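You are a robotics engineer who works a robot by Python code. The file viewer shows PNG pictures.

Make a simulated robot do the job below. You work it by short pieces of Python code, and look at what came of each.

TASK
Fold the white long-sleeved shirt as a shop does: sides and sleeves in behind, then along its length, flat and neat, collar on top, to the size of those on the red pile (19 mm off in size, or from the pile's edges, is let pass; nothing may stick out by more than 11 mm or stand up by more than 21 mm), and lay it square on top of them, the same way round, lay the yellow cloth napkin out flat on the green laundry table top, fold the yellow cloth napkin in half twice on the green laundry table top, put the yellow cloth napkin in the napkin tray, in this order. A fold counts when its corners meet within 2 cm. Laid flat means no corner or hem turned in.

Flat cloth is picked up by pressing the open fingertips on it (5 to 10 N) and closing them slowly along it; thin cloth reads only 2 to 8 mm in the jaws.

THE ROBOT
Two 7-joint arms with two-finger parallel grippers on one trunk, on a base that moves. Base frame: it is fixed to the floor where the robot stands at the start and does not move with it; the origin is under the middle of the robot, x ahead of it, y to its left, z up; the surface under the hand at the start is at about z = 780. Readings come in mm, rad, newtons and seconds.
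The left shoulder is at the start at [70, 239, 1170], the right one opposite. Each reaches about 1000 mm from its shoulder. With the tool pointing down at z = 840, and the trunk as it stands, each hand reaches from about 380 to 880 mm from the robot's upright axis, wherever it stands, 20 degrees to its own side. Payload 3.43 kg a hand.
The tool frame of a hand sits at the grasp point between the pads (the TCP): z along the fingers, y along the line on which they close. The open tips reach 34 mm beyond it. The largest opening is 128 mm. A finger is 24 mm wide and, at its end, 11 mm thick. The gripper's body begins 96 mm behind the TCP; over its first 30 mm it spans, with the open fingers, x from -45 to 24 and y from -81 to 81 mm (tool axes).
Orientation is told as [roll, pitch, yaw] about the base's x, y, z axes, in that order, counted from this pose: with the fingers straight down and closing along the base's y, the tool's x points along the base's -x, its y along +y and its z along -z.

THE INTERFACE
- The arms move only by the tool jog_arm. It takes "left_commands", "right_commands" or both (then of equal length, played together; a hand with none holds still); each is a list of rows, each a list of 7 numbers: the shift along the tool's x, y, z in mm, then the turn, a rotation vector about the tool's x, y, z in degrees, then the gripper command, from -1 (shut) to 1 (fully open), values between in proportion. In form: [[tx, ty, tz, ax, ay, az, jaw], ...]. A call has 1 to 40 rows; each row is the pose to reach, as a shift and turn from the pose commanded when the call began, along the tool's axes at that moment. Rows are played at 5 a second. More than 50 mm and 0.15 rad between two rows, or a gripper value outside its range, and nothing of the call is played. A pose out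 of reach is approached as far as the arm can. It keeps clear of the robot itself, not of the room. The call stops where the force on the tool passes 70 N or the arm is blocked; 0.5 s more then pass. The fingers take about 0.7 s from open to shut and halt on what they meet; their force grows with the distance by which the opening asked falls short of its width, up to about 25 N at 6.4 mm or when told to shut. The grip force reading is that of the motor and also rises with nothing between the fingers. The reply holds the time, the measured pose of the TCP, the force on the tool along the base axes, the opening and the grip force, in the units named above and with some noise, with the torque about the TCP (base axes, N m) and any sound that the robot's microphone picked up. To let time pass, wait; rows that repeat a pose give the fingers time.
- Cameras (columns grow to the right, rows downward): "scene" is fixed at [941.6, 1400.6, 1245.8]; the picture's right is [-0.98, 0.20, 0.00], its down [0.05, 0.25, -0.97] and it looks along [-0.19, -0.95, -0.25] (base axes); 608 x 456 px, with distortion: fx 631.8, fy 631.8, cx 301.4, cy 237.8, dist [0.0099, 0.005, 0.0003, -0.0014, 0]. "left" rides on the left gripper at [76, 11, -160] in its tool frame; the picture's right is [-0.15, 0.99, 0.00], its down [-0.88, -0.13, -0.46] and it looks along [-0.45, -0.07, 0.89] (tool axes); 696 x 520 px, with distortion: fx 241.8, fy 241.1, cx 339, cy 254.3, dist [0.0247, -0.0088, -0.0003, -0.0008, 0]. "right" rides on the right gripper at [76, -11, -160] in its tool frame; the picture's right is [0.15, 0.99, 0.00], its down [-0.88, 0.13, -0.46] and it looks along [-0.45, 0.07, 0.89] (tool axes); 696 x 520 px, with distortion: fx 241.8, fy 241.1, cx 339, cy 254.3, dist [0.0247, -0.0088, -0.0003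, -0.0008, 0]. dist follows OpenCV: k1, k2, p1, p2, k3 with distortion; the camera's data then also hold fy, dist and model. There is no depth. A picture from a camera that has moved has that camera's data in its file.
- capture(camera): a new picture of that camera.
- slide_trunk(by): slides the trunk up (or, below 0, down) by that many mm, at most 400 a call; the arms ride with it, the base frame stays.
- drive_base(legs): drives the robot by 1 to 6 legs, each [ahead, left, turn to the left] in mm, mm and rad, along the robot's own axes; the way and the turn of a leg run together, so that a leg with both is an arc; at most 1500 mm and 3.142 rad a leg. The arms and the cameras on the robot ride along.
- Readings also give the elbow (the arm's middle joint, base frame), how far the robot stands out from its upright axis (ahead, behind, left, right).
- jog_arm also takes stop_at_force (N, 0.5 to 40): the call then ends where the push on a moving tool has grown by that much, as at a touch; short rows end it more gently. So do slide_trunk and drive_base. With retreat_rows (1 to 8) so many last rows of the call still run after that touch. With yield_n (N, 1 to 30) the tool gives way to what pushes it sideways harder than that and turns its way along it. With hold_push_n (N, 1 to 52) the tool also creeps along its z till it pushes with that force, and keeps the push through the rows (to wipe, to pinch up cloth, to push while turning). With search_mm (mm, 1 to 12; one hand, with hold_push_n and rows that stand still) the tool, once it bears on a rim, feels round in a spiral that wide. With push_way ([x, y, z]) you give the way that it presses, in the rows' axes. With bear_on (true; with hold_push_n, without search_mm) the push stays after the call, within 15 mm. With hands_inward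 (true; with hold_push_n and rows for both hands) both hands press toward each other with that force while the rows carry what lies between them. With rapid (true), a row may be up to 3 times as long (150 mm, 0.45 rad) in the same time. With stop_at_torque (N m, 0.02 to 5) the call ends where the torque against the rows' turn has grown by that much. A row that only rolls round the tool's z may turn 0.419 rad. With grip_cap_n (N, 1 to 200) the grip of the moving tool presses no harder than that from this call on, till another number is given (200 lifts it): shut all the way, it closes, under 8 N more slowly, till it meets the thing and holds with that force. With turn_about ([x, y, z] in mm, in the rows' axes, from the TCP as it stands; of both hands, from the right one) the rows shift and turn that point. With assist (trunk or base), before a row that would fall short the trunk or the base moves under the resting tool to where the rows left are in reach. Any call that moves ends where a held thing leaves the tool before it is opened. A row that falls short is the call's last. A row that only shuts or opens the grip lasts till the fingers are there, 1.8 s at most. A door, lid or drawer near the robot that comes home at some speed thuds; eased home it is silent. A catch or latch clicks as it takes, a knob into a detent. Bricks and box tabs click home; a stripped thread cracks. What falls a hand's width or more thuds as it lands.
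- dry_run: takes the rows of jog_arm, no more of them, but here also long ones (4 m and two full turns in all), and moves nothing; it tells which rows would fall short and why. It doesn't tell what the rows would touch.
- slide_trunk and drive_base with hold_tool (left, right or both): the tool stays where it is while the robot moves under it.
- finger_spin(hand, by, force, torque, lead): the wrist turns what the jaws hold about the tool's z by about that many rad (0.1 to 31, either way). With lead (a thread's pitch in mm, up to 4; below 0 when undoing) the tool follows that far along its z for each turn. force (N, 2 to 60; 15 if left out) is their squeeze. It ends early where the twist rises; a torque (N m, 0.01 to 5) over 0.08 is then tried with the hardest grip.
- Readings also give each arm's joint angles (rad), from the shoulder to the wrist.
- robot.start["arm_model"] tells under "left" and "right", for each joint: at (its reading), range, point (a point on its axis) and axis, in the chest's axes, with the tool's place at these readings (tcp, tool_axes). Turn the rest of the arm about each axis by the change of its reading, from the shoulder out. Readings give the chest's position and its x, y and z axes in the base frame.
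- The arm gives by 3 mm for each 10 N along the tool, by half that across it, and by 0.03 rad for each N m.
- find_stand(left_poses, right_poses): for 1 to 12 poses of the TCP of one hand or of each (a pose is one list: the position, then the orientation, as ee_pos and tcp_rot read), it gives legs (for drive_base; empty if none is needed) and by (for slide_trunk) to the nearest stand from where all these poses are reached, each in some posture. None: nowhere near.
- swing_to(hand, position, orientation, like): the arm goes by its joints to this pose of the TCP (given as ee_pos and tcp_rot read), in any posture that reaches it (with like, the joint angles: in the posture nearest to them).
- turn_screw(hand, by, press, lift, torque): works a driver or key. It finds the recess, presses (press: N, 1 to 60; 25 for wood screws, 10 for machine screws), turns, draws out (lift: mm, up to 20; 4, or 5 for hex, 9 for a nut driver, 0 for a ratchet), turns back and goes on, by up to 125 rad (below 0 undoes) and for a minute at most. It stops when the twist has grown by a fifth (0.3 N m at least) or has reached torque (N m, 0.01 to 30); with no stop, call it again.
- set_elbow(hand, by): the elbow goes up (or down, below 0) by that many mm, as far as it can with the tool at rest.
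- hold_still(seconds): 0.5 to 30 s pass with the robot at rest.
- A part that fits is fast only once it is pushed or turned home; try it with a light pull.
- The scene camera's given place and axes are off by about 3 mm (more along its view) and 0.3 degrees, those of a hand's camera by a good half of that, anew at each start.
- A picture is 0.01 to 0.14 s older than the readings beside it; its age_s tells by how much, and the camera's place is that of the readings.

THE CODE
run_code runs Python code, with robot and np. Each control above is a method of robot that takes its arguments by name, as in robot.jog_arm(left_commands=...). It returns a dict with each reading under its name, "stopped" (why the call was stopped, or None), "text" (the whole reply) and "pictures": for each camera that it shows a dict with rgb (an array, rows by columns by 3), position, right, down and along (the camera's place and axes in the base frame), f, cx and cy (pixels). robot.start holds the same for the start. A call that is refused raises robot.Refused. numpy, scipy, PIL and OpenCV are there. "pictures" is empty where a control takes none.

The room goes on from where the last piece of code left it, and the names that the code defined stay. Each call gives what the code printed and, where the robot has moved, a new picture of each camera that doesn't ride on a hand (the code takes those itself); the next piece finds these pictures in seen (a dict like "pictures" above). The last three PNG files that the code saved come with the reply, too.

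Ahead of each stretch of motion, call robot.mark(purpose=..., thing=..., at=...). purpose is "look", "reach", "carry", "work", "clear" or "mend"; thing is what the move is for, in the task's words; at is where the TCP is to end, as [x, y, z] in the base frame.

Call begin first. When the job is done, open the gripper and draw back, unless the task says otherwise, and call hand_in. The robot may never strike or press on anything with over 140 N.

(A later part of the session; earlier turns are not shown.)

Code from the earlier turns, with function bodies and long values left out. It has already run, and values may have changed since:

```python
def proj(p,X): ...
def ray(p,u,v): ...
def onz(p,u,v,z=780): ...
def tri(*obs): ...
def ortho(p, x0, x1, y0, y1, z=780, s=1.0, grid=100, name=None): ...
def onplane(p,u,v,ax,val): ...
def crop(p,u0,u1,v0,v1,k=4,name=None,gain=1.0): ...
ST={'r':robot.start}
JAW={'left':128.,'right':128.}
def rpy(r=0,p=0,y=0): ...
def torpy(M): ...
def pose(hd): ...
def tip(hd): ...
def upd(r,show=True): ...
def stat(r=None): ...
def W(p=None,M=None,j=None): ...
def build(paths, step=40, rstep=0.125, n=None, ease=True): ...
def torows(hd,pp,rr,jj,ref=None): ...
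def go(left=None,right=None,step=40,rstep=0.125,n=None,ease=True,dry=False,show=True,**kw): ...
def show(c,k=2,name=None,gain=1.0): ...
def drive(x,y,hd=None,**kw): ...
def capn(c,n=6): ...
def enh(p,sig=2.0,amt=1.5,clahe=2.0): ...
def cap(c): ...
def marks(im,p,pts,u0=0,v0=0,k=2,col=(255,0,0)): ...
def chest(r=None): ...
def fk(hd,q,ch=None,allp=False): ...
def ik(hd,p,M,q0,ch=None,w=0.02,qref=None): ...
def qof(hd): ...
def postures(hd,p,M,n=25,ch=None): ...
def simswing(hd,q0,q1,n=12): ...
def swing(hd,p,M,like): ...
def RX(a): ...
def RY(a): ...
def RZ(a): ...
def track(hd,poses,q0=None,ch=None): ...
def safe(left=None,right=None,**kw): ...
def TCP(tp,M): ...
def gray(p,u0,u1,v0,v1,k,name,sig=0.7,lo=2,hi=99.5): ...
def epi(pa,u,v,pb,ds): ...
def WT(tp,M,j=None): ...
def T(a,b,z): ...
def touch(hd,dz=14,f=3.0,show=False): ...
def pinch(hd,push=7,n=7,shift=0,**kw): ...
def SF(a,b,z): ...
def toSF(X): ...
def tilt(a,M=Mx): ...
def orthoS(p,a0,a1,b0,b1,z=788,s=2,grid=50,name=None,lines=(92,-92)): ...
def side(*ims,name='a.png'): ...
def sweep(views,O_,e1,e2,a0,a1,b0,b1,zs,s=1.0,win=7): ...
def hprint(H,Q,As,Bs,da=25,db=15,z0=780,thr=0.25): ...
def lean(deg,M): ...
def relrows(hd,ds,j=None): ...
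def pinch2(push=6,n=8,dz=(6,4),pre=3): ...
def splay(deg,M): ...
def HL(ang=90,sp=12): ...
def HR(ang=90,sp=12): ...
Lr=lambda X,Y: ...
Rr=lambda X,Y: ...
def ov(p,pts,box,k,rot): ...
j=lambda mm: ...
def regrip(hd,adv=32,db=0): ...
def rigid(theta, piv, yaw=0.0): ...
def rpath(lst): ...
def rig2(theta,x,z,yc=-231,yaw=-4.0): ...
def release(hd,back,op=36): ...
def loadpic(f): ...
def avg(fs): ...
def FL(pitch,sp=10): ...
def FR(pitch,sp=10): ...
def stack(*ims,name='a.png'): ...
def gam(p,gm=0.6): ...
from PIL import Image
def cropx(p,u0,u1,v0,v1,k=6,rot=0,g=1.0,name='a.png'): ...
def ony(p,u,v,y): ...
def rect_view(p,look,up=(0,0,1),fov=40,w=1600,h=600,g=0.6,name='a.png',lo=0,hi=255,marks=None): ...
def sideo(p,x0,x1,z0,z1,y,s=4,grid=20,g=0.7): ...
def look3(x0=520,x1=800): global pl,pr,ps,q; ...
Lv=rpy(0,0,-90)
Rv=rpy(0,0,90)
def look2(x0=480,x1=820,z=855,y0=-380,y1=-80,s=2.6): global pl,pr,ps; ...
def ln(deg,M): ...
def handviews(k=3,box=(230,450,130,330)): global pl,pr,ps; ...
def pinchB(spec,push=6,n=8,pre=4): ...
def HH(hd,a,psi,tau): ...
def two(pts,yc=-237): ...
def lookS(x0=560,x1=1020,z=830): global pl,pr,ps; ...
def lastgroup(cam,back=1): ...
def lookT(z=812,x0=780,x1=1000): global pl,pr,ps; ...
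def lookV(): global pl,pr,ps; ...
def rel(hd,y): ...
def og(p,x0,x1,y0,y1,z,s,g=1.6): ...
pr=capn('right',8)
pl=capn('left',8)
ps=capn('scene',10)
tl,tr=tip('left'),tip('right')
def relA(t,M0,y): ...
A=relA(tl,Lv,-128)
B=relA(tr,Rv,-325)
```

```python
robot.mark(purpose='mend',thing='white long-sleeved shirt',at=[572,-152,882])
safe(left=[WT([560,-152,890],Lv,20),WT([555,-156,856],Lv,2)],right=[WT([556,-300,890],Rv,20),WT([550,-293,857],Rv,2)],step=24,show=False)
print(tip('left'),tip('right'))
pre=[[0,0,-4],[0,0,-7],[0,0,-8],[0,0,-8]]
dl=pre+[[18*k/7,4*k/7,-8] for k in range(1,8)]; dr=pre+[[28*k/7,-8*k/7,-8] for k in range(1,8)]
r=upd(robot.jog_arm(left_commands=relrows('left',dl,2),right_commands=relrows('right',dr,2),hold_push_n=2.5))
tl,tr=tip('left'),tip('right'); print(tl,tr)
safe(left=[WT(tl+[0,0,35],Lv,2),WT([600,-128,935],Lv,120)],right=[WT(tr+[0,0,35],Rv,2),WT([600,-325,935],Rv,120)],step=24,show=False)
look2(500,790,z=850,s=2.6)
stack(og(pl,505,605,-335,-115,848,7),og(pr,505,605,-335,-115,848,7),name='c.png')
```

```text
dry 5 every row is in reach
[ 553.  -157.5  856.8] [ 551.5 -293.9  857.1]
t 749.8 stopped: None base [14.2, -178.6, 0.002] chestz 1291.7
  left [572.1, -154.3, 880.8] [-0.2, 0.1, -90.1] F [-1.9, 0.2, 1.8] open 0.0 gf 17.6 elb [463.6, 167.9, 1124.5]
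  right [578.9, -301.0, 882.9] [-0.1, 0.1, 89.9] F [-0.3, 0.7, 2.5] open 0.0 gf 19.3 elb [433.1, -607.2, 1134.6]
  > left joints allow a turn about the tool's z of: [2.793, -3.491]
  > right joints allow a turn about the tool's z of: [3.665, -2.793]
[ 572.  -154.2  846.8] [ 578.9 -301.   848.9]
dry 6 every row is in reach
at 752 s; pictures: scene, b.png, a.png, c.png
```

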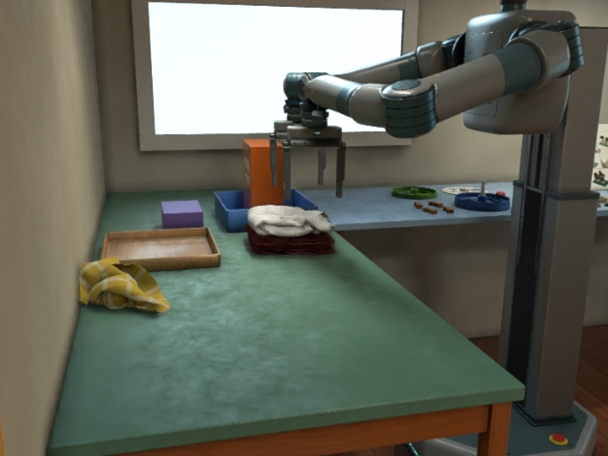

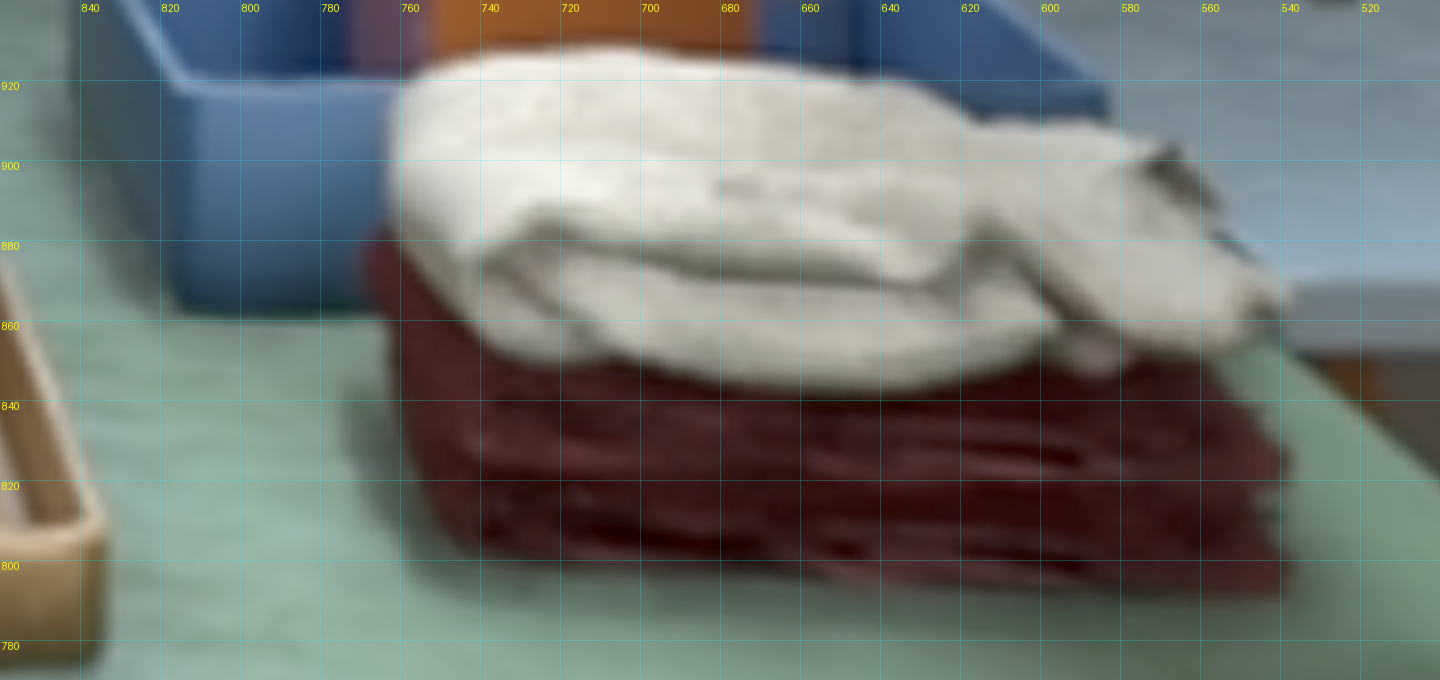

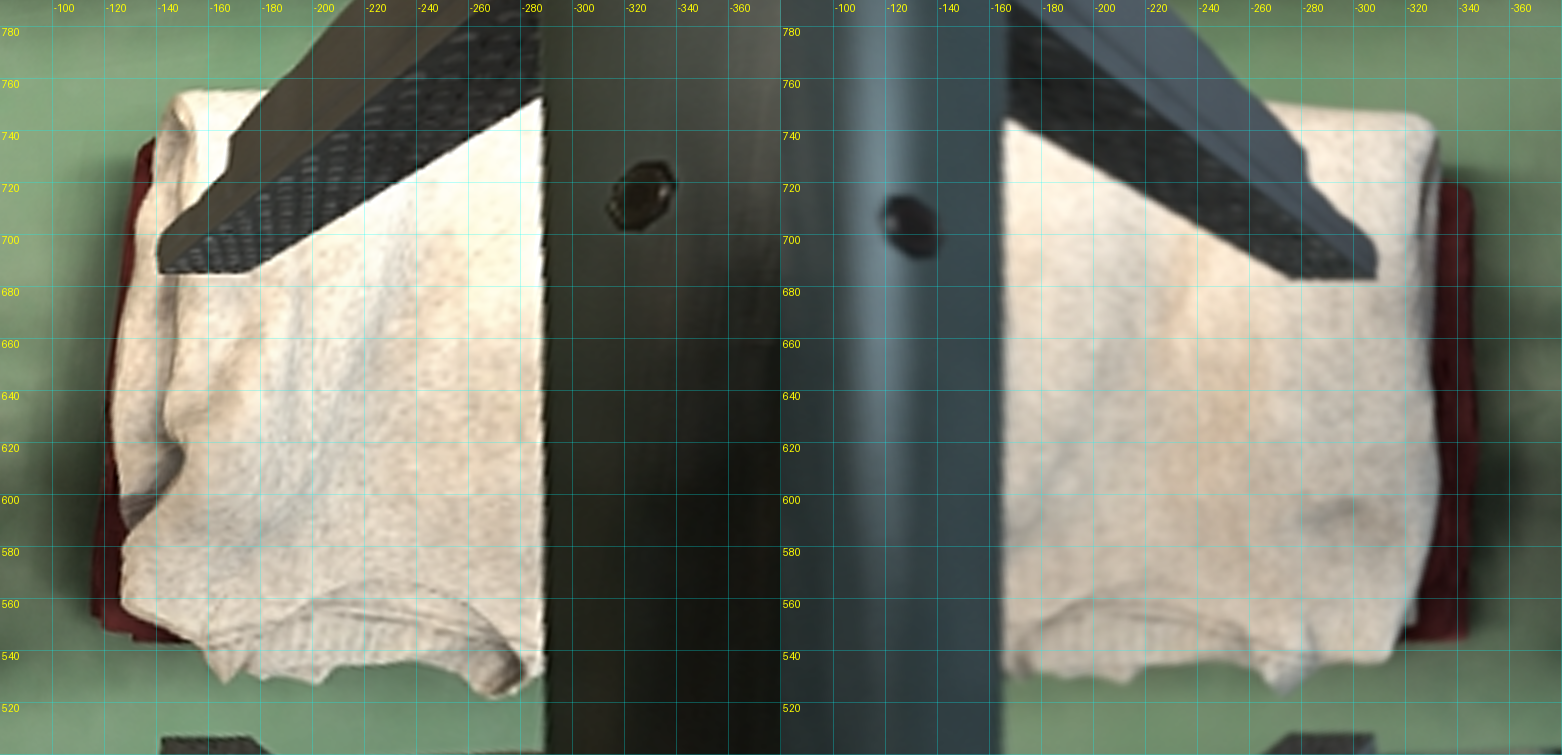

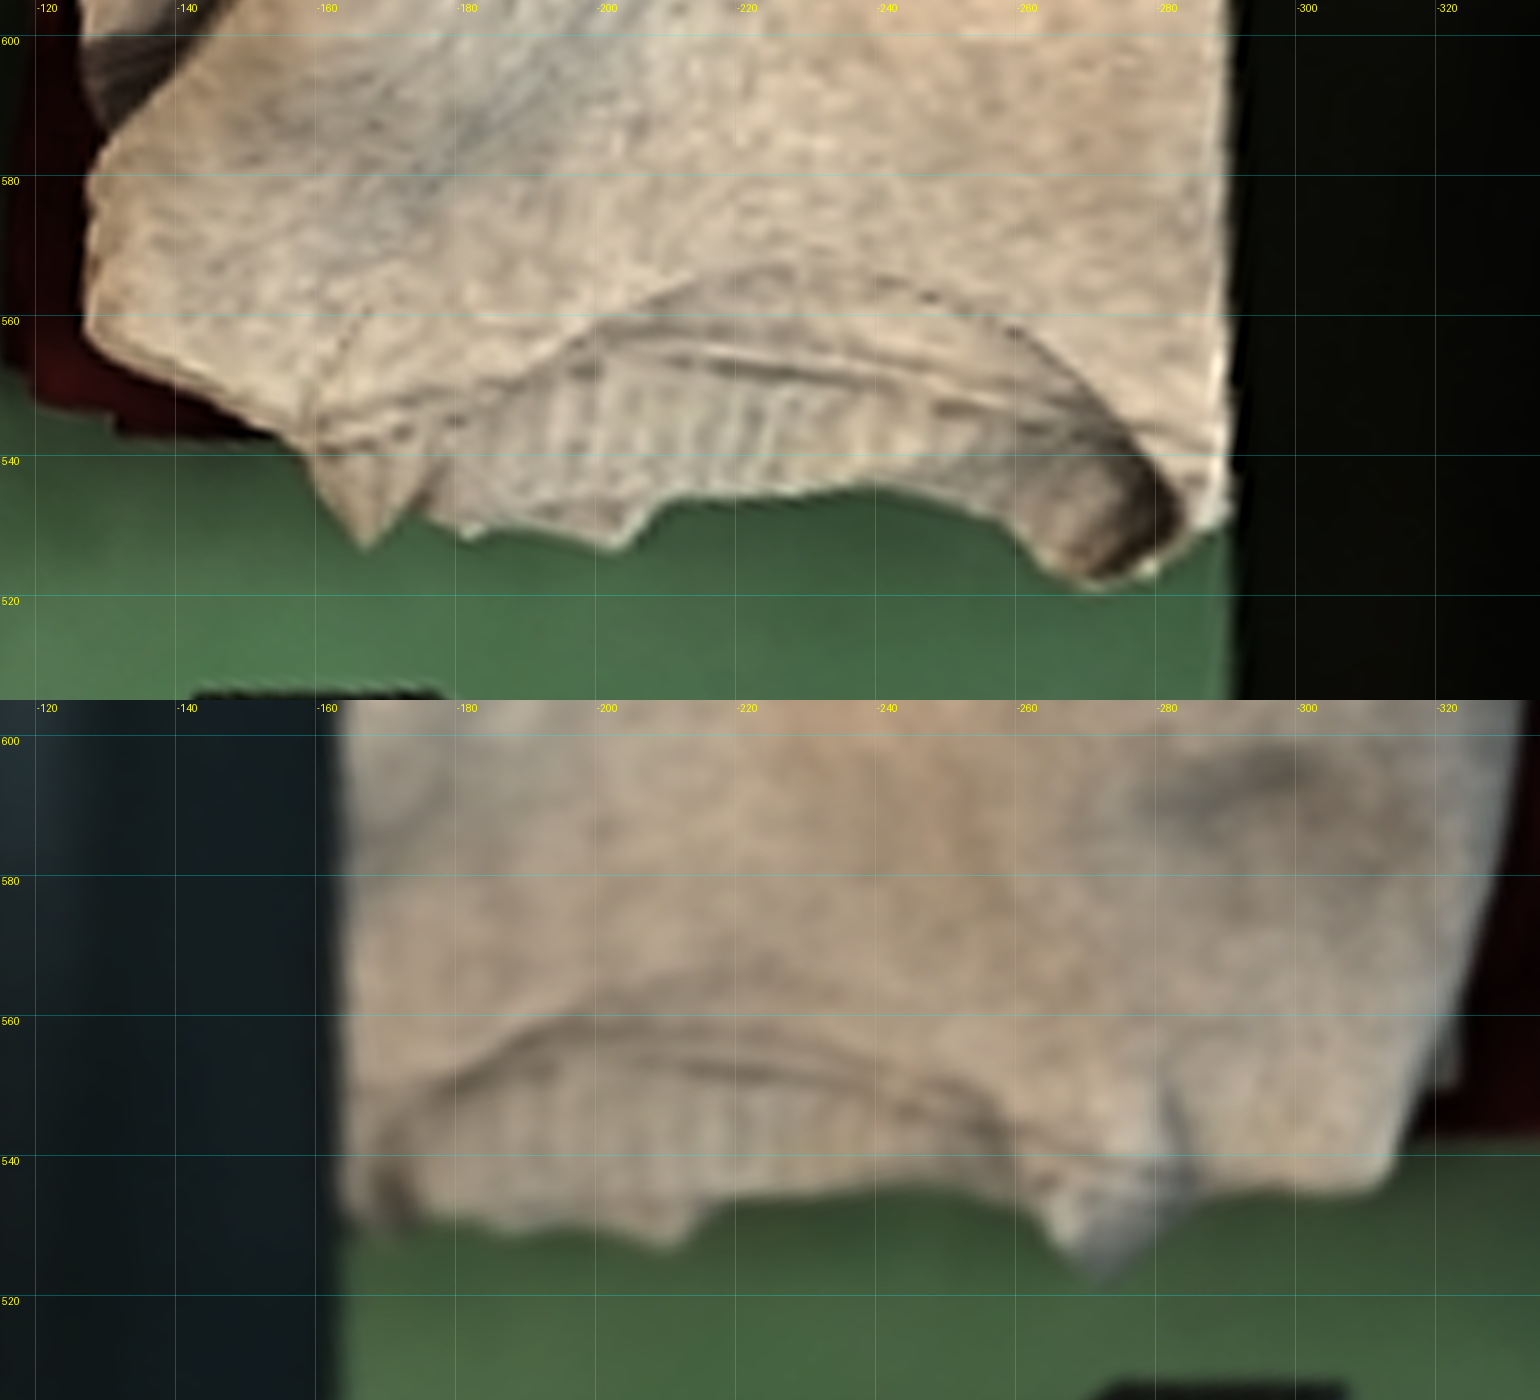

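```python
robot.mark(purpose='mend',thing='white long-sleeved shirt',at=[648,-153,893])
R0=rpy(0,0,0)
safe(left=[WT([625,-125,925],rpy(0,0,-45),70),WT([648,-150,895],R0,36),WT([648,-152,872],R0,34)],right=[WT([600,-345,945],Rv,120),WT([600,-362,950],Rv,120),WT([600,-365,950],Rv,120)],step=30)
pl=capn('left',8); pr=capn('right',8); ps=capn('scene',8)
og(pl,540,760,-240,-90,858,5,g=1.3).save('a.png')
sideo(ps,500,780,790,930,-133,s=5).save('b.png')
```

```text
dry 15 every row is in reach
t 755.3 stopped: None base [14.2, -178.6, 0.002] chestz 1289.2
  left [650.8, -153.6, 906.2] [0.1, 0.1, -0.1] F [-0.3, -0.5, -0.1] open 34.5 gf 0.0 elb [467.1, 130.1, 1112.9]
  right [600.3, -366.4, 986.3] [-0.3, -0.1, 89.8] F [0.0, 1.2, -1.9] open 120.8 gf 0.0 elb [424.3, -653.4, 1190.7]
  > left joints allow a turn about the tool's z of: [4.189, -2.094]
  > right joints allow a turn about the tool's z of: [3.491, -2.443]
at 755 s; pictures: scene, a.png, b.png
```

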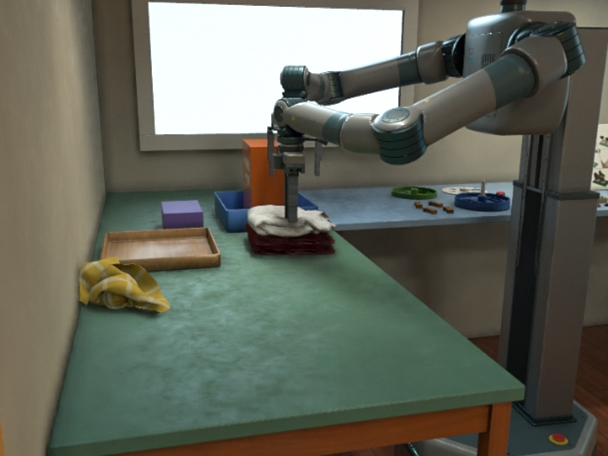

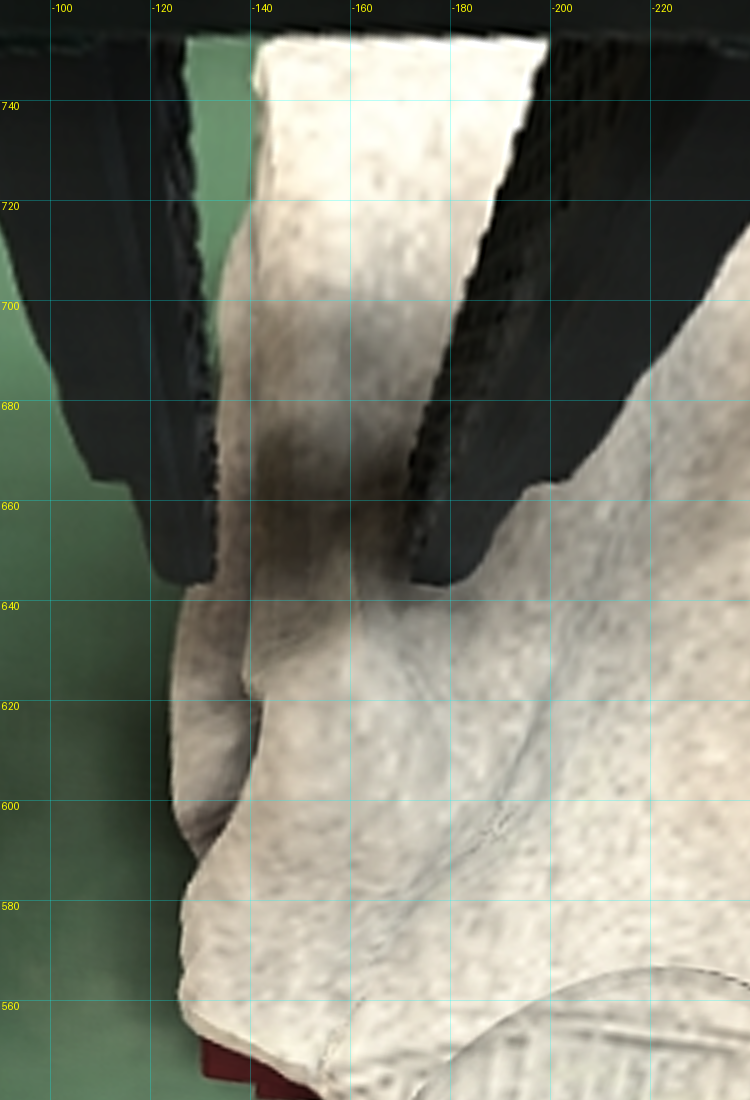

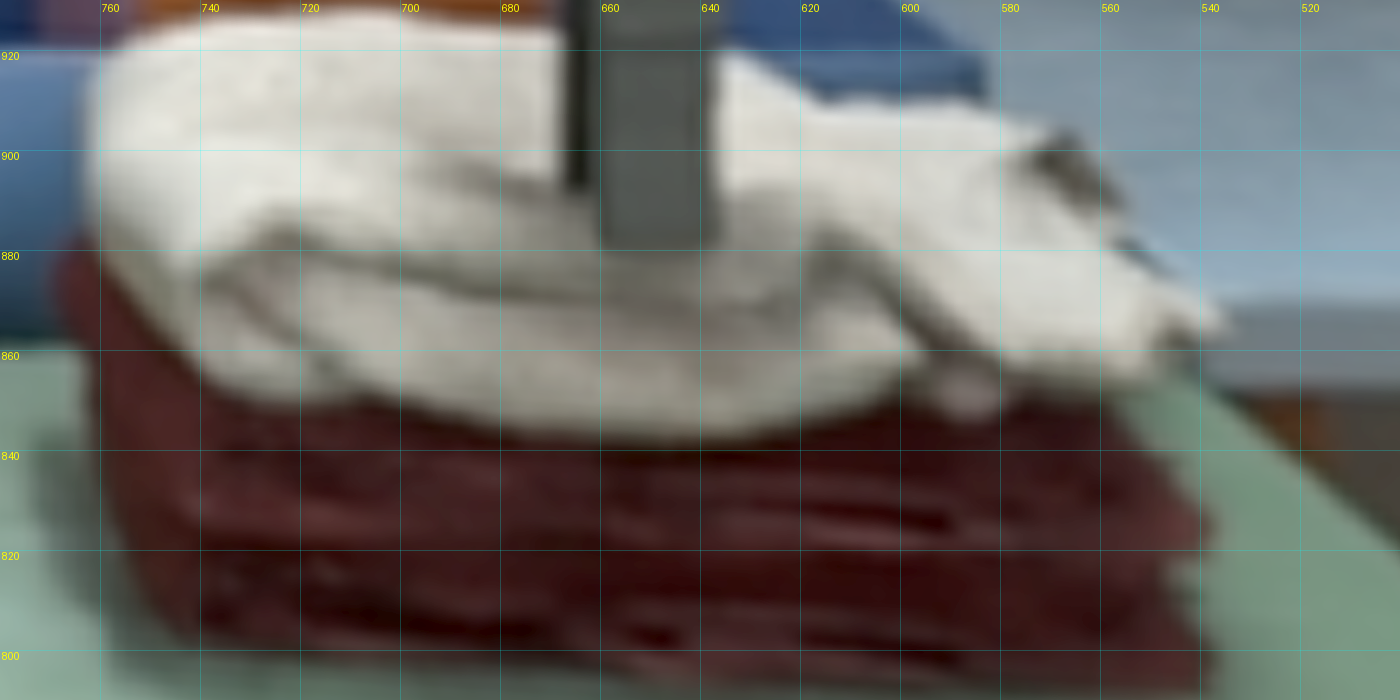

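```python
look2()
stat(ST['r'])
Image.fromarray(ps['rgb']).resize((1216,912),Image.BICUBIC).save('c.png')
```

```text
t 755.3 stopped: None base [14.2, -178.6, 0.002] chestz 1289.2
  left [650.8, -153.6, 906.2] [0.1, 0.1, -0.1] F [-0.3, -0.5, -0.1] open 34.5 gf 0.0 elb [467.1, 130.1, 1112.9]
  right [600.3, -366.4, 986.3] [-0.3, -0.1, 89.8] F [0.0, 1.2, -1.9] open 120.8 gf 0.0 elb [424.3, -653.4, 1190.7]
  > left joints allow a turn about the tool's z of: [4.189, -2.094]
  > right joints allow a turn about the tool's z of: [3.491, -2.443]
at 755 s; pictures: b.png, a.png, c.png
```

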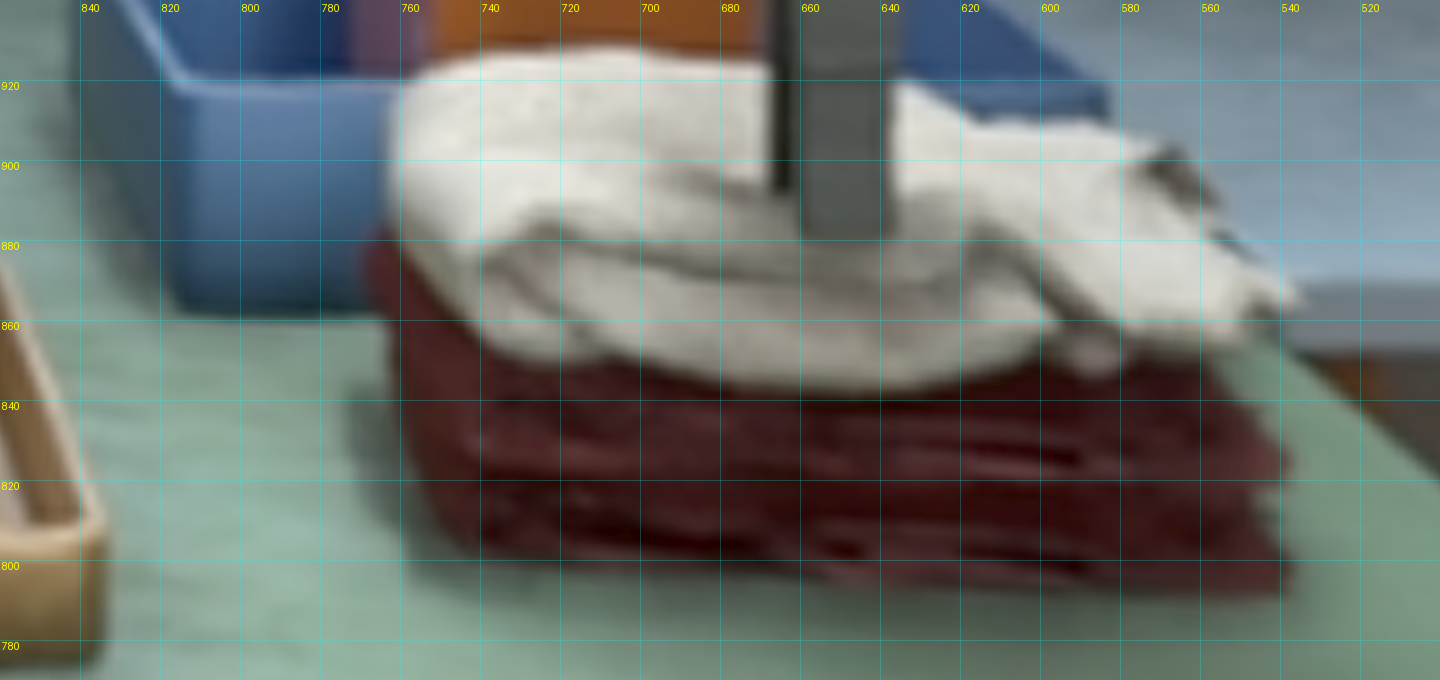

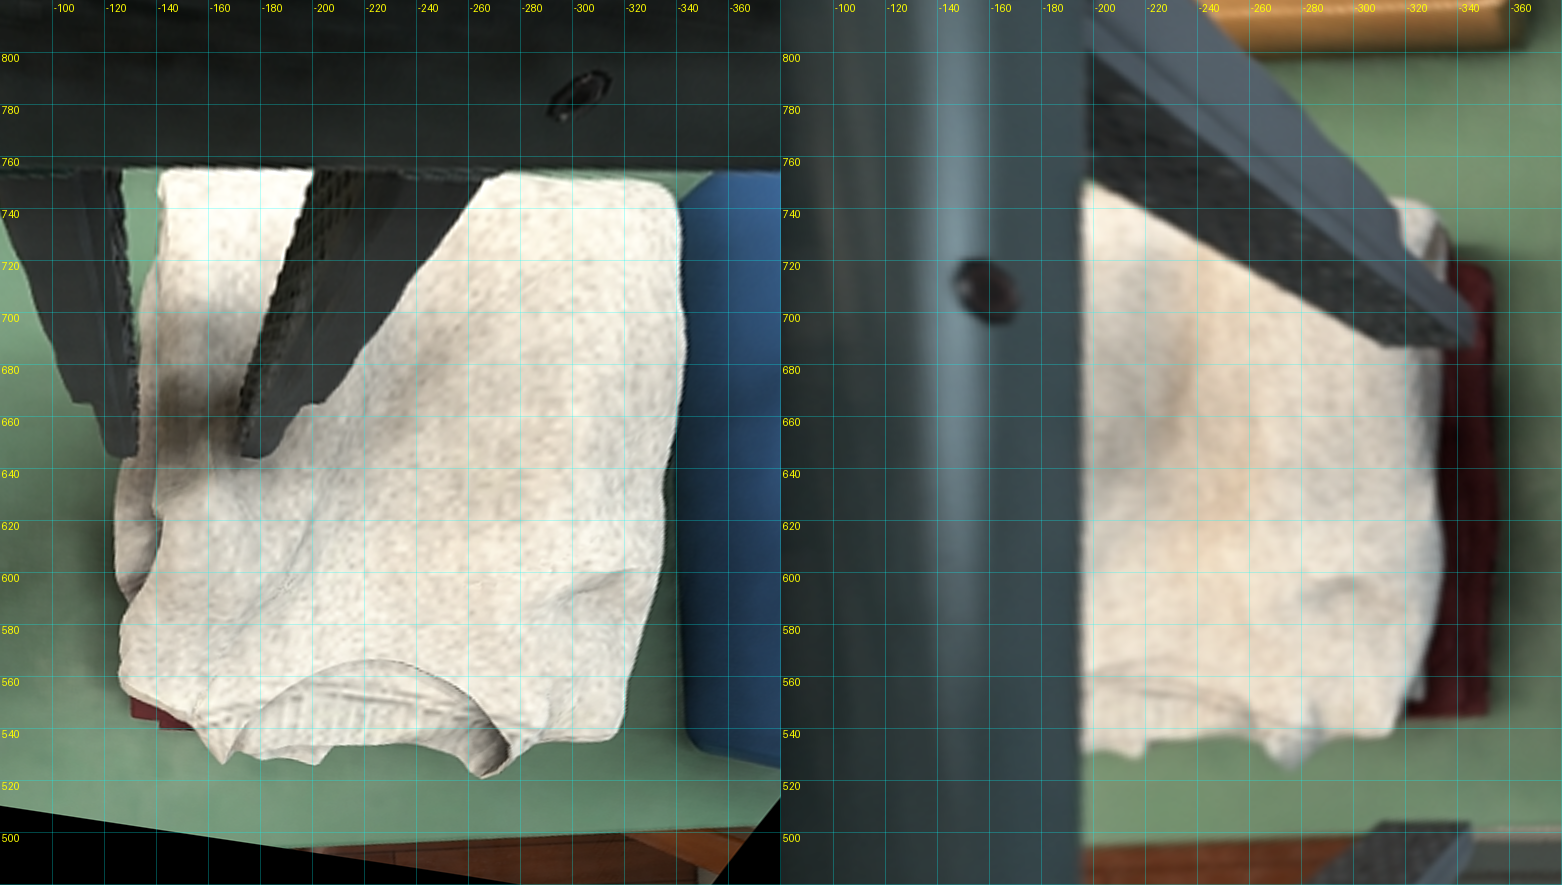

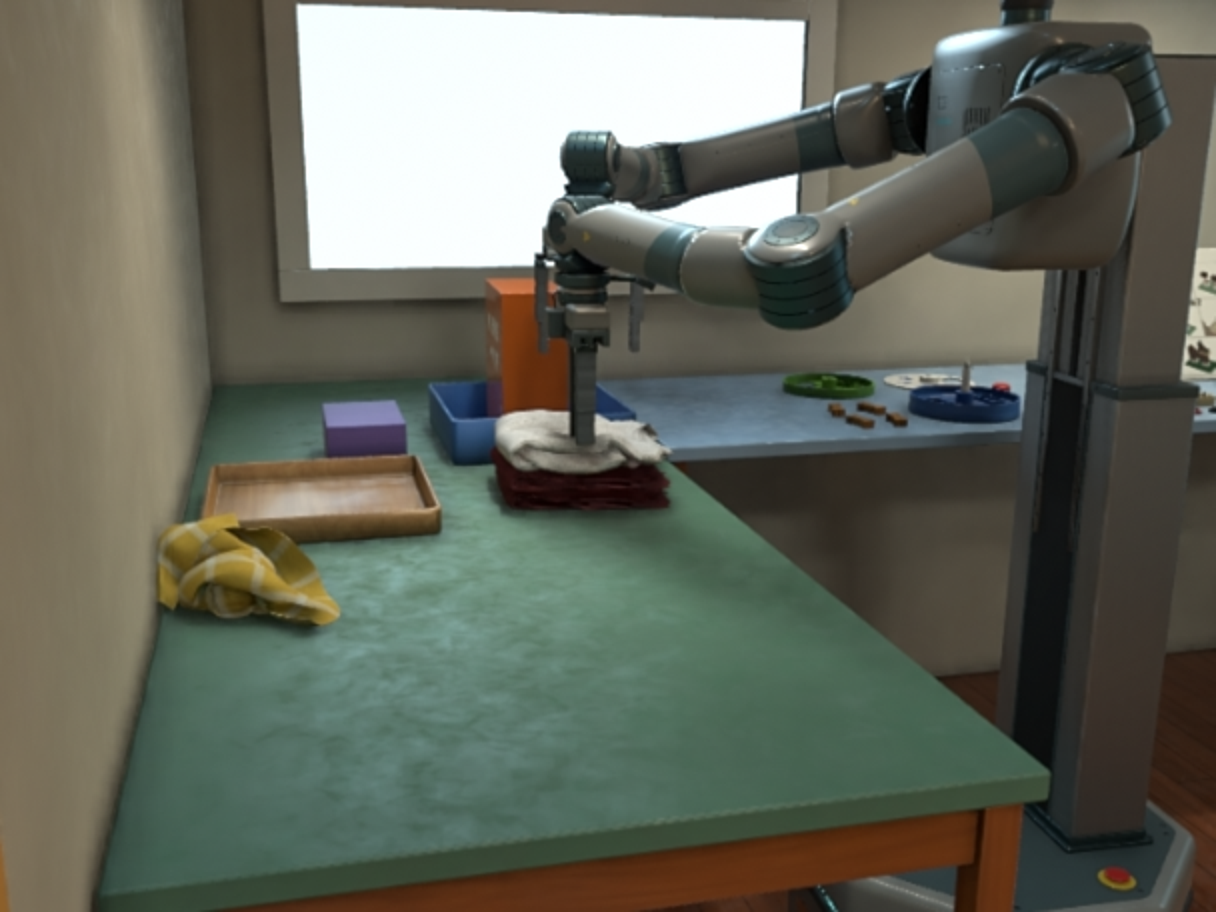

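```python
robot.mark(purpose='mend',thing='white shirt',at=[636,-154,893])
r=go(left=[WT([642,-154,868],R0,34),WT([636,-154,858],R0,34)],step=5,stop_at_force=3)
print(tip('left'))
handviews(k=4)
```

```text
t 756.9 stopped: None base [14.2, -178.6, 0.002] chestz 1291.5
  left [634.8, -154.7, 889.5] [0.1, 0.1, -0.1] F [0.6, -0.5, 1.0] open 34.5 gf 0.0 elb [460.8, 136.5, 1106.5]
  right [600.4, -366.4, 986.2] [-0.3, -0.1, 89.8] F [-1.2, 0.6, 0.2] open 120.8 gf 0.1 elb [424.3, -653.4, 1190.7]
  > left joints allow a turn about the tool's z of: [4.189, -2.094]
[ 634.8 -154.6  855.5]
at 757 s; pictures: scene, c.png
```

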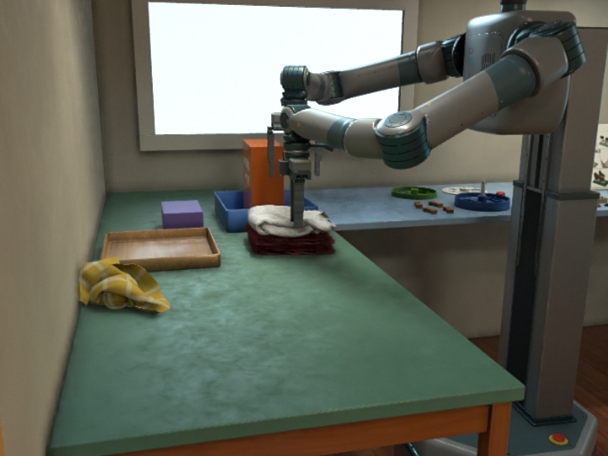

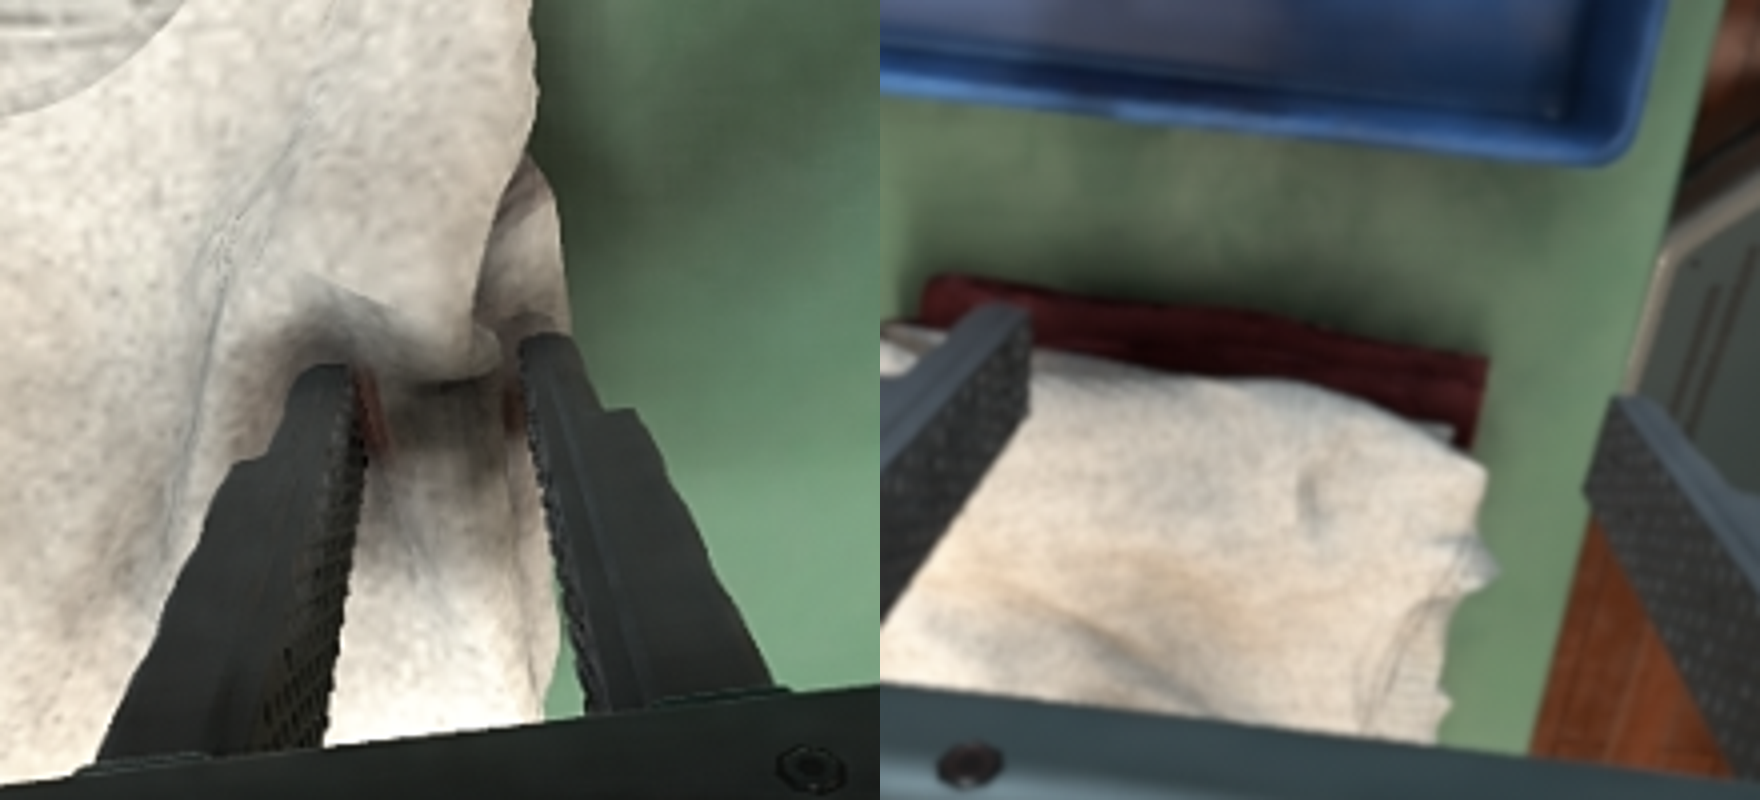

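```python
robot.mark(purpose='mend',thing='white shirt',at=[635,-153,888])
p,M=pose('left')
rows=[]
for i,j in enumerate([31,27,23,19,15,12]):
    rows.append([0,0.3*(i+1),0.5*min(i+1,3),0,0,0,j/64-1])
r=robot.jog_arm(left_commands=rows); JAW['left']=12.; upd(r)
handviews(k=4)
```

```text
t 758.9 stopped: None base [14.2, -178.6, 0.002] chestz 1291.5
  left [635.9, -153.4, 889.9] [-0.1, -0.2, -0.4] F [0.7, -0.9, 1.1] open 11.3 gf 0.2 elb [459.5, 142.7, 1106.3]
  right [600.3, -366.4, 986.2] [-0.3, -0.1, 89.8] F [-0.5, -1.2, 0.1] open 120.8 gf 0.0 elb [424.3, -653.4, 1190.7]
  > left joints allow a turn about the tool's z of: [4.189, -2.094]
at 759 s; pictures: scene, c.png
```

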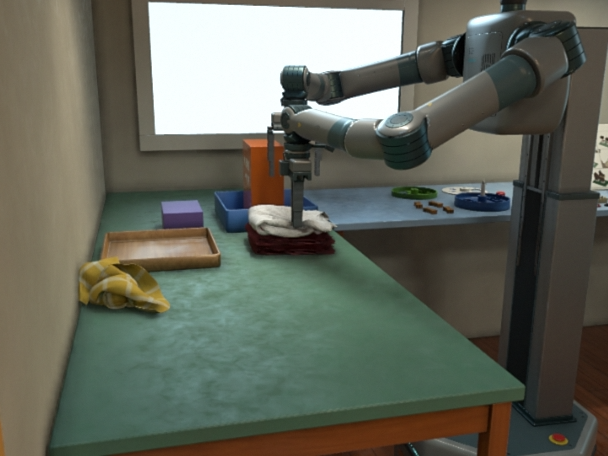

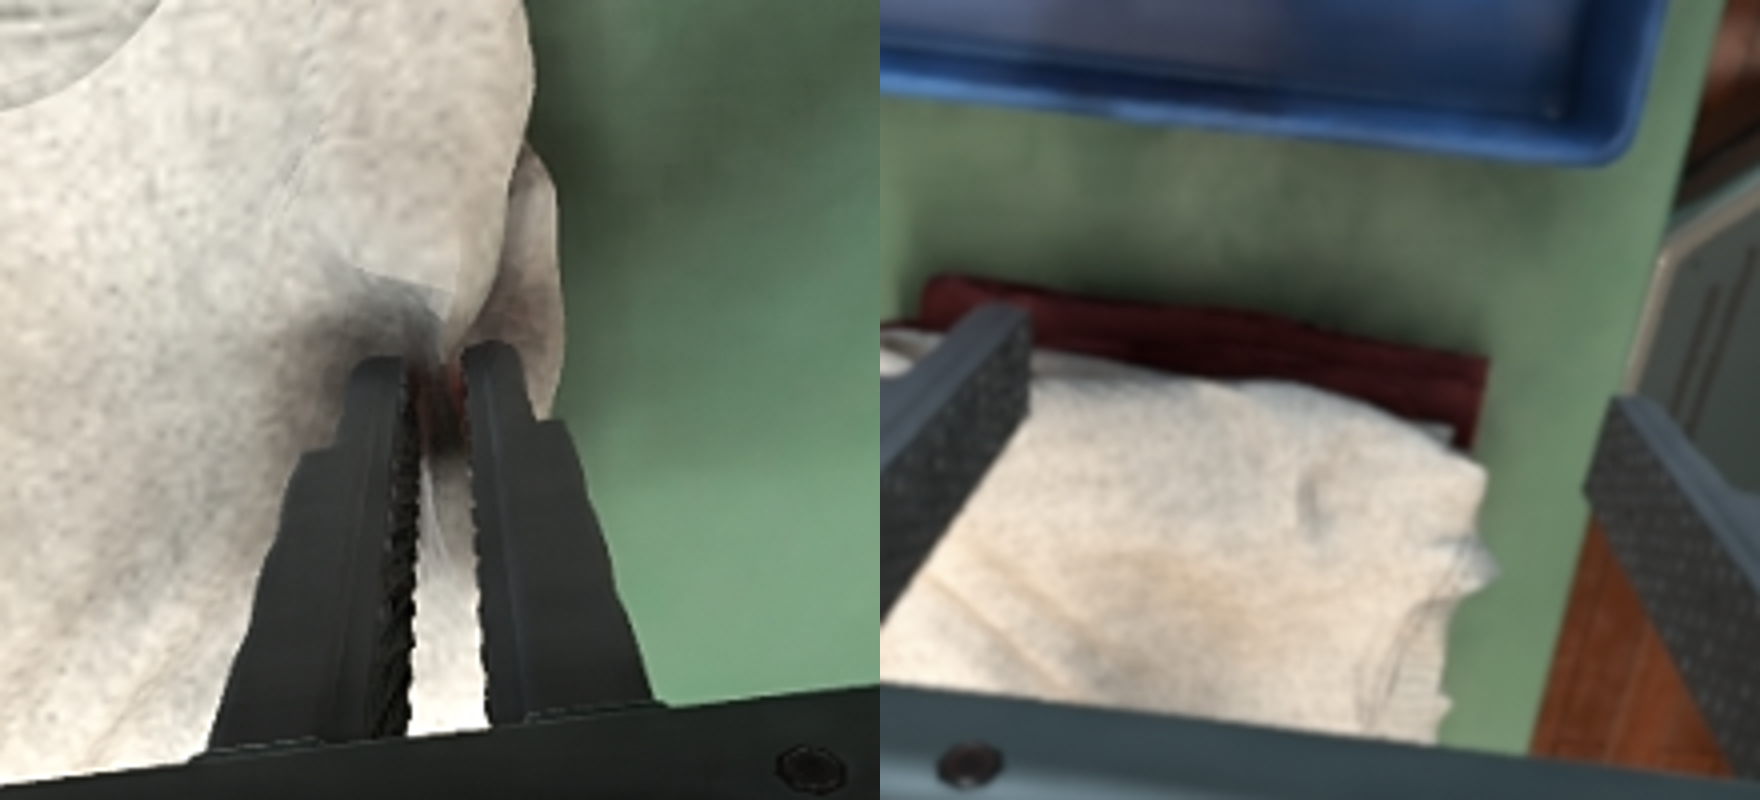

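```python
robot.mark(purpose='mend',thing='white shirt',at=[636,-141,899])
rows=relrows('left',[[0,0,0],[0,0,0],[0,0,0],[0,2,3],[0,5,6],[0,9,8],[0,12,9]],0)
rows[0][6]=6/64-1
r=robot.jog_arm(left_commands=rows); JAW['left']=0.; upd(r)
handviews(k=4)
side(og(pl,480,820,-380,-80,862,2.6),name='a.png')
```

```text
t 761.3 stopped: None base [14.2, -178.6, 0.002] chestz 1291.5
  left [636.4, -139.6, 897.3] [0.0, -0.2, -0.3] F [1.0, -1.4, 0.1] open 3.3 gf 23.1 elb [457.6, 151.4, 1108.2]
  right [600.4, -366.4, 986.2] [-0.3, -0.1, 89.8] F [0.3, 0.0, 0.5] open 120.8 gf 0.0 elb [424.3, -653.4, 1190.7]
  > left joints allow a turn about the tool's z of: [4.189, -2.094]
at 761 s; pictures: scene, c.png, a.png
```

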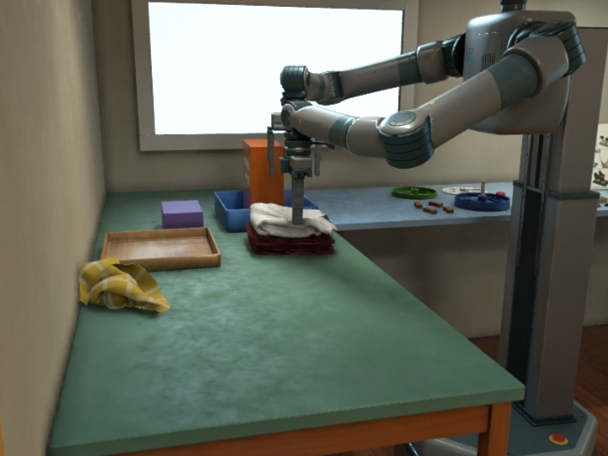

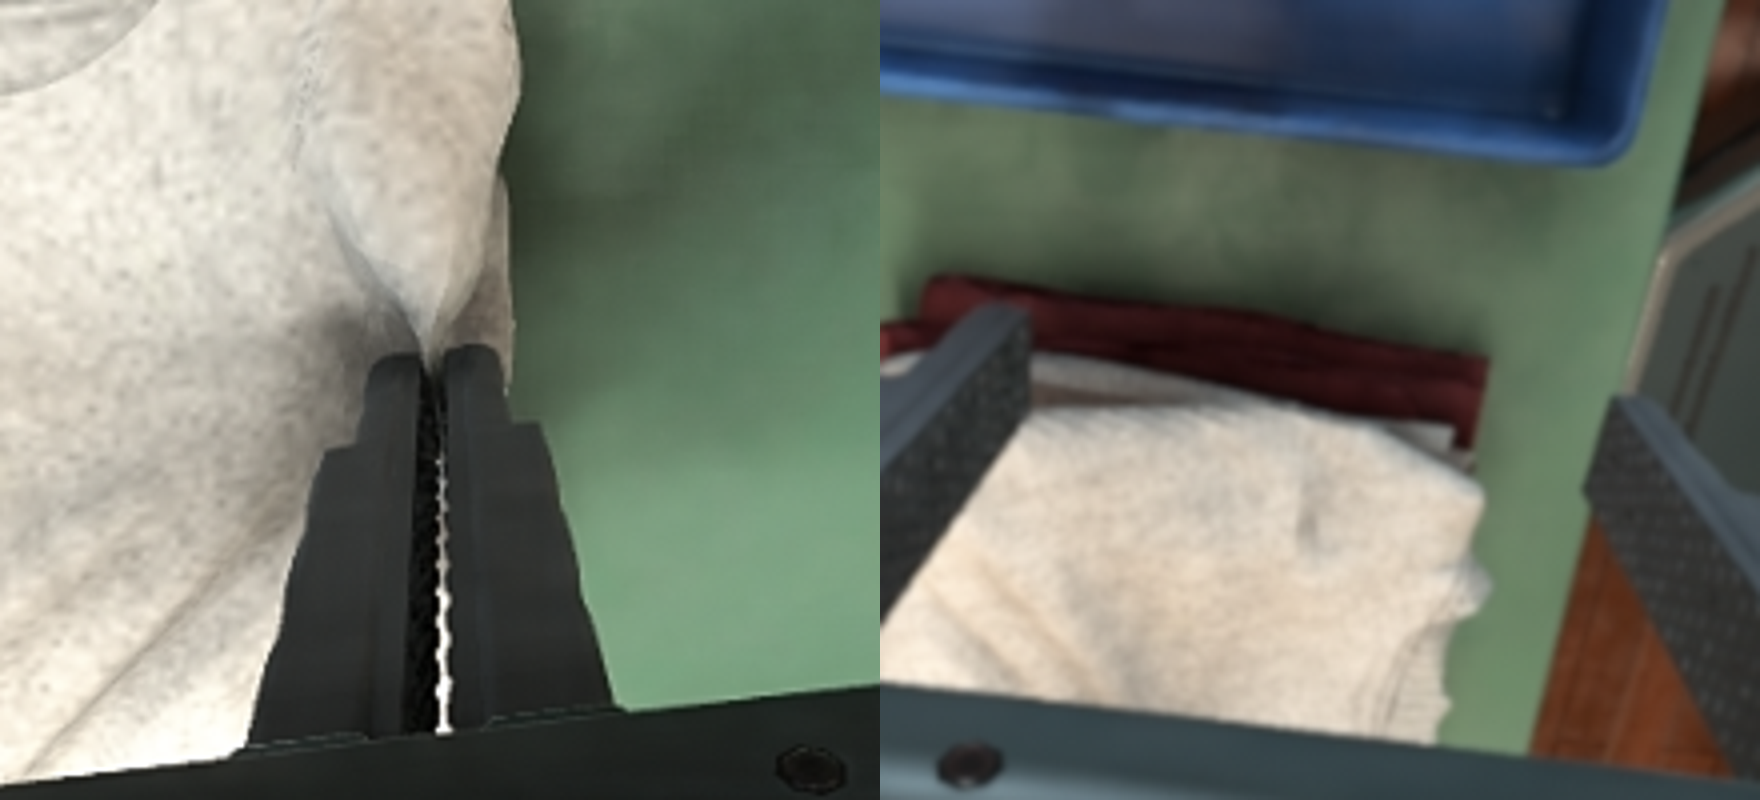

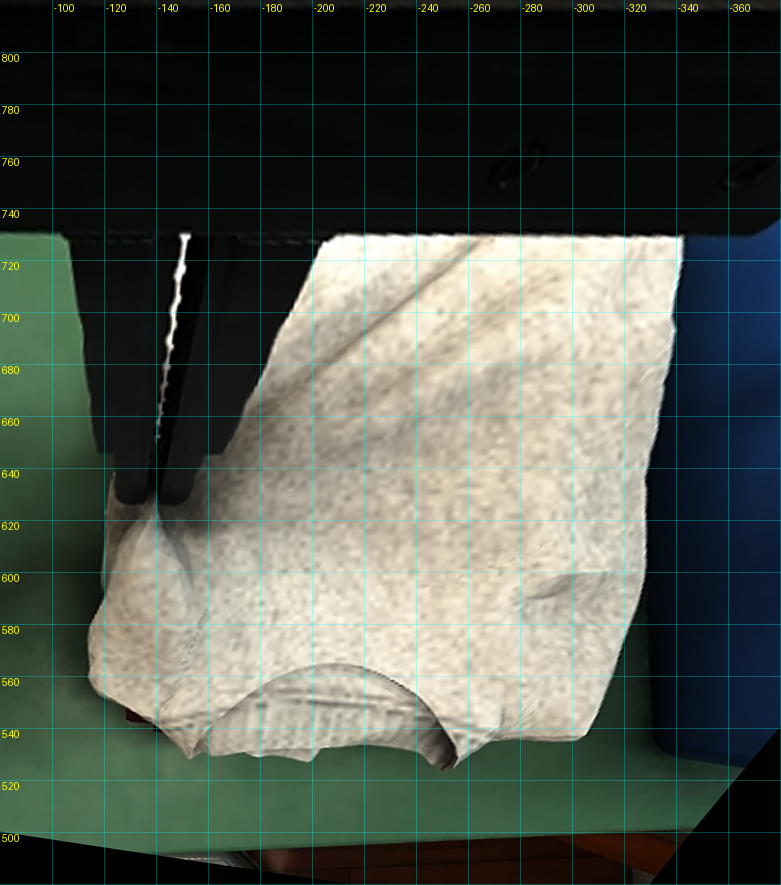

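```python
side(og(pl,500,780,-360,-90,860,3,g=1.3),og(pr,500,780,-360,-90,858,3,g=1.3),name='a.png')
sideo(ps,500,860,770,940,-133,s=4).save('b.png')
H,Q,As,Bs=sweep([pl,pr],np.zeros(3),np.array([1.,0,0]),np.array([0,1.,0]),520,760,-345,-105,np.arange(835,895,1.0),win=7)
hprint(H,Q,As,Bs,20,15,837)
print(pl['position'],pr['position'])
```

```text
-105 -120 -135 -150 -165 -180 -195 -210 -225 -240 -255 -270 -285 -300 -315 -330
  760   -2   -2   13    5   33   49    1   41   42   40   26   45   38   47   31   30
  740    1    .    .    .    .   -1   46   48   38   25    .    .    .    .   34    .
  720   17    4   22    .    8   19   23   54   18   30   37   45   52    .    2   33
  700   19   45    .   53    3   10   10    .   33   36   36   47   57    .    .    .
  680   18   47    .    .   27    0    .    .   38   40   43   36   50   49   -1   26
  660   50   49    .   56   21    .    .   27   30   38   36   41   42   31   35   24
  640   53   51   37    .    .    .    1   13   27   29   33   38   41   40    2   21
  620   23   24    5    .    .    .    .    .   28   30    7   36   39   37   57   22
  600    4    2    3   49    .    .    .    .   21   10    .    .   35   35   24   23
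  580   45   28    .    .    .    2    .    .   19   21   24   26   26   26   25   24
  560   28   26    .    .    .    .    .   14   16    .   22   24   26   27   23   24
  540    .    .    .    .    .    .    .   13   13    .   20   21   10   22   22   15
[ 560.7 -127.1 1059.1] [ 610.6 -441.7 1143.4]
at 761 s; pictures: a.png, b.png
```

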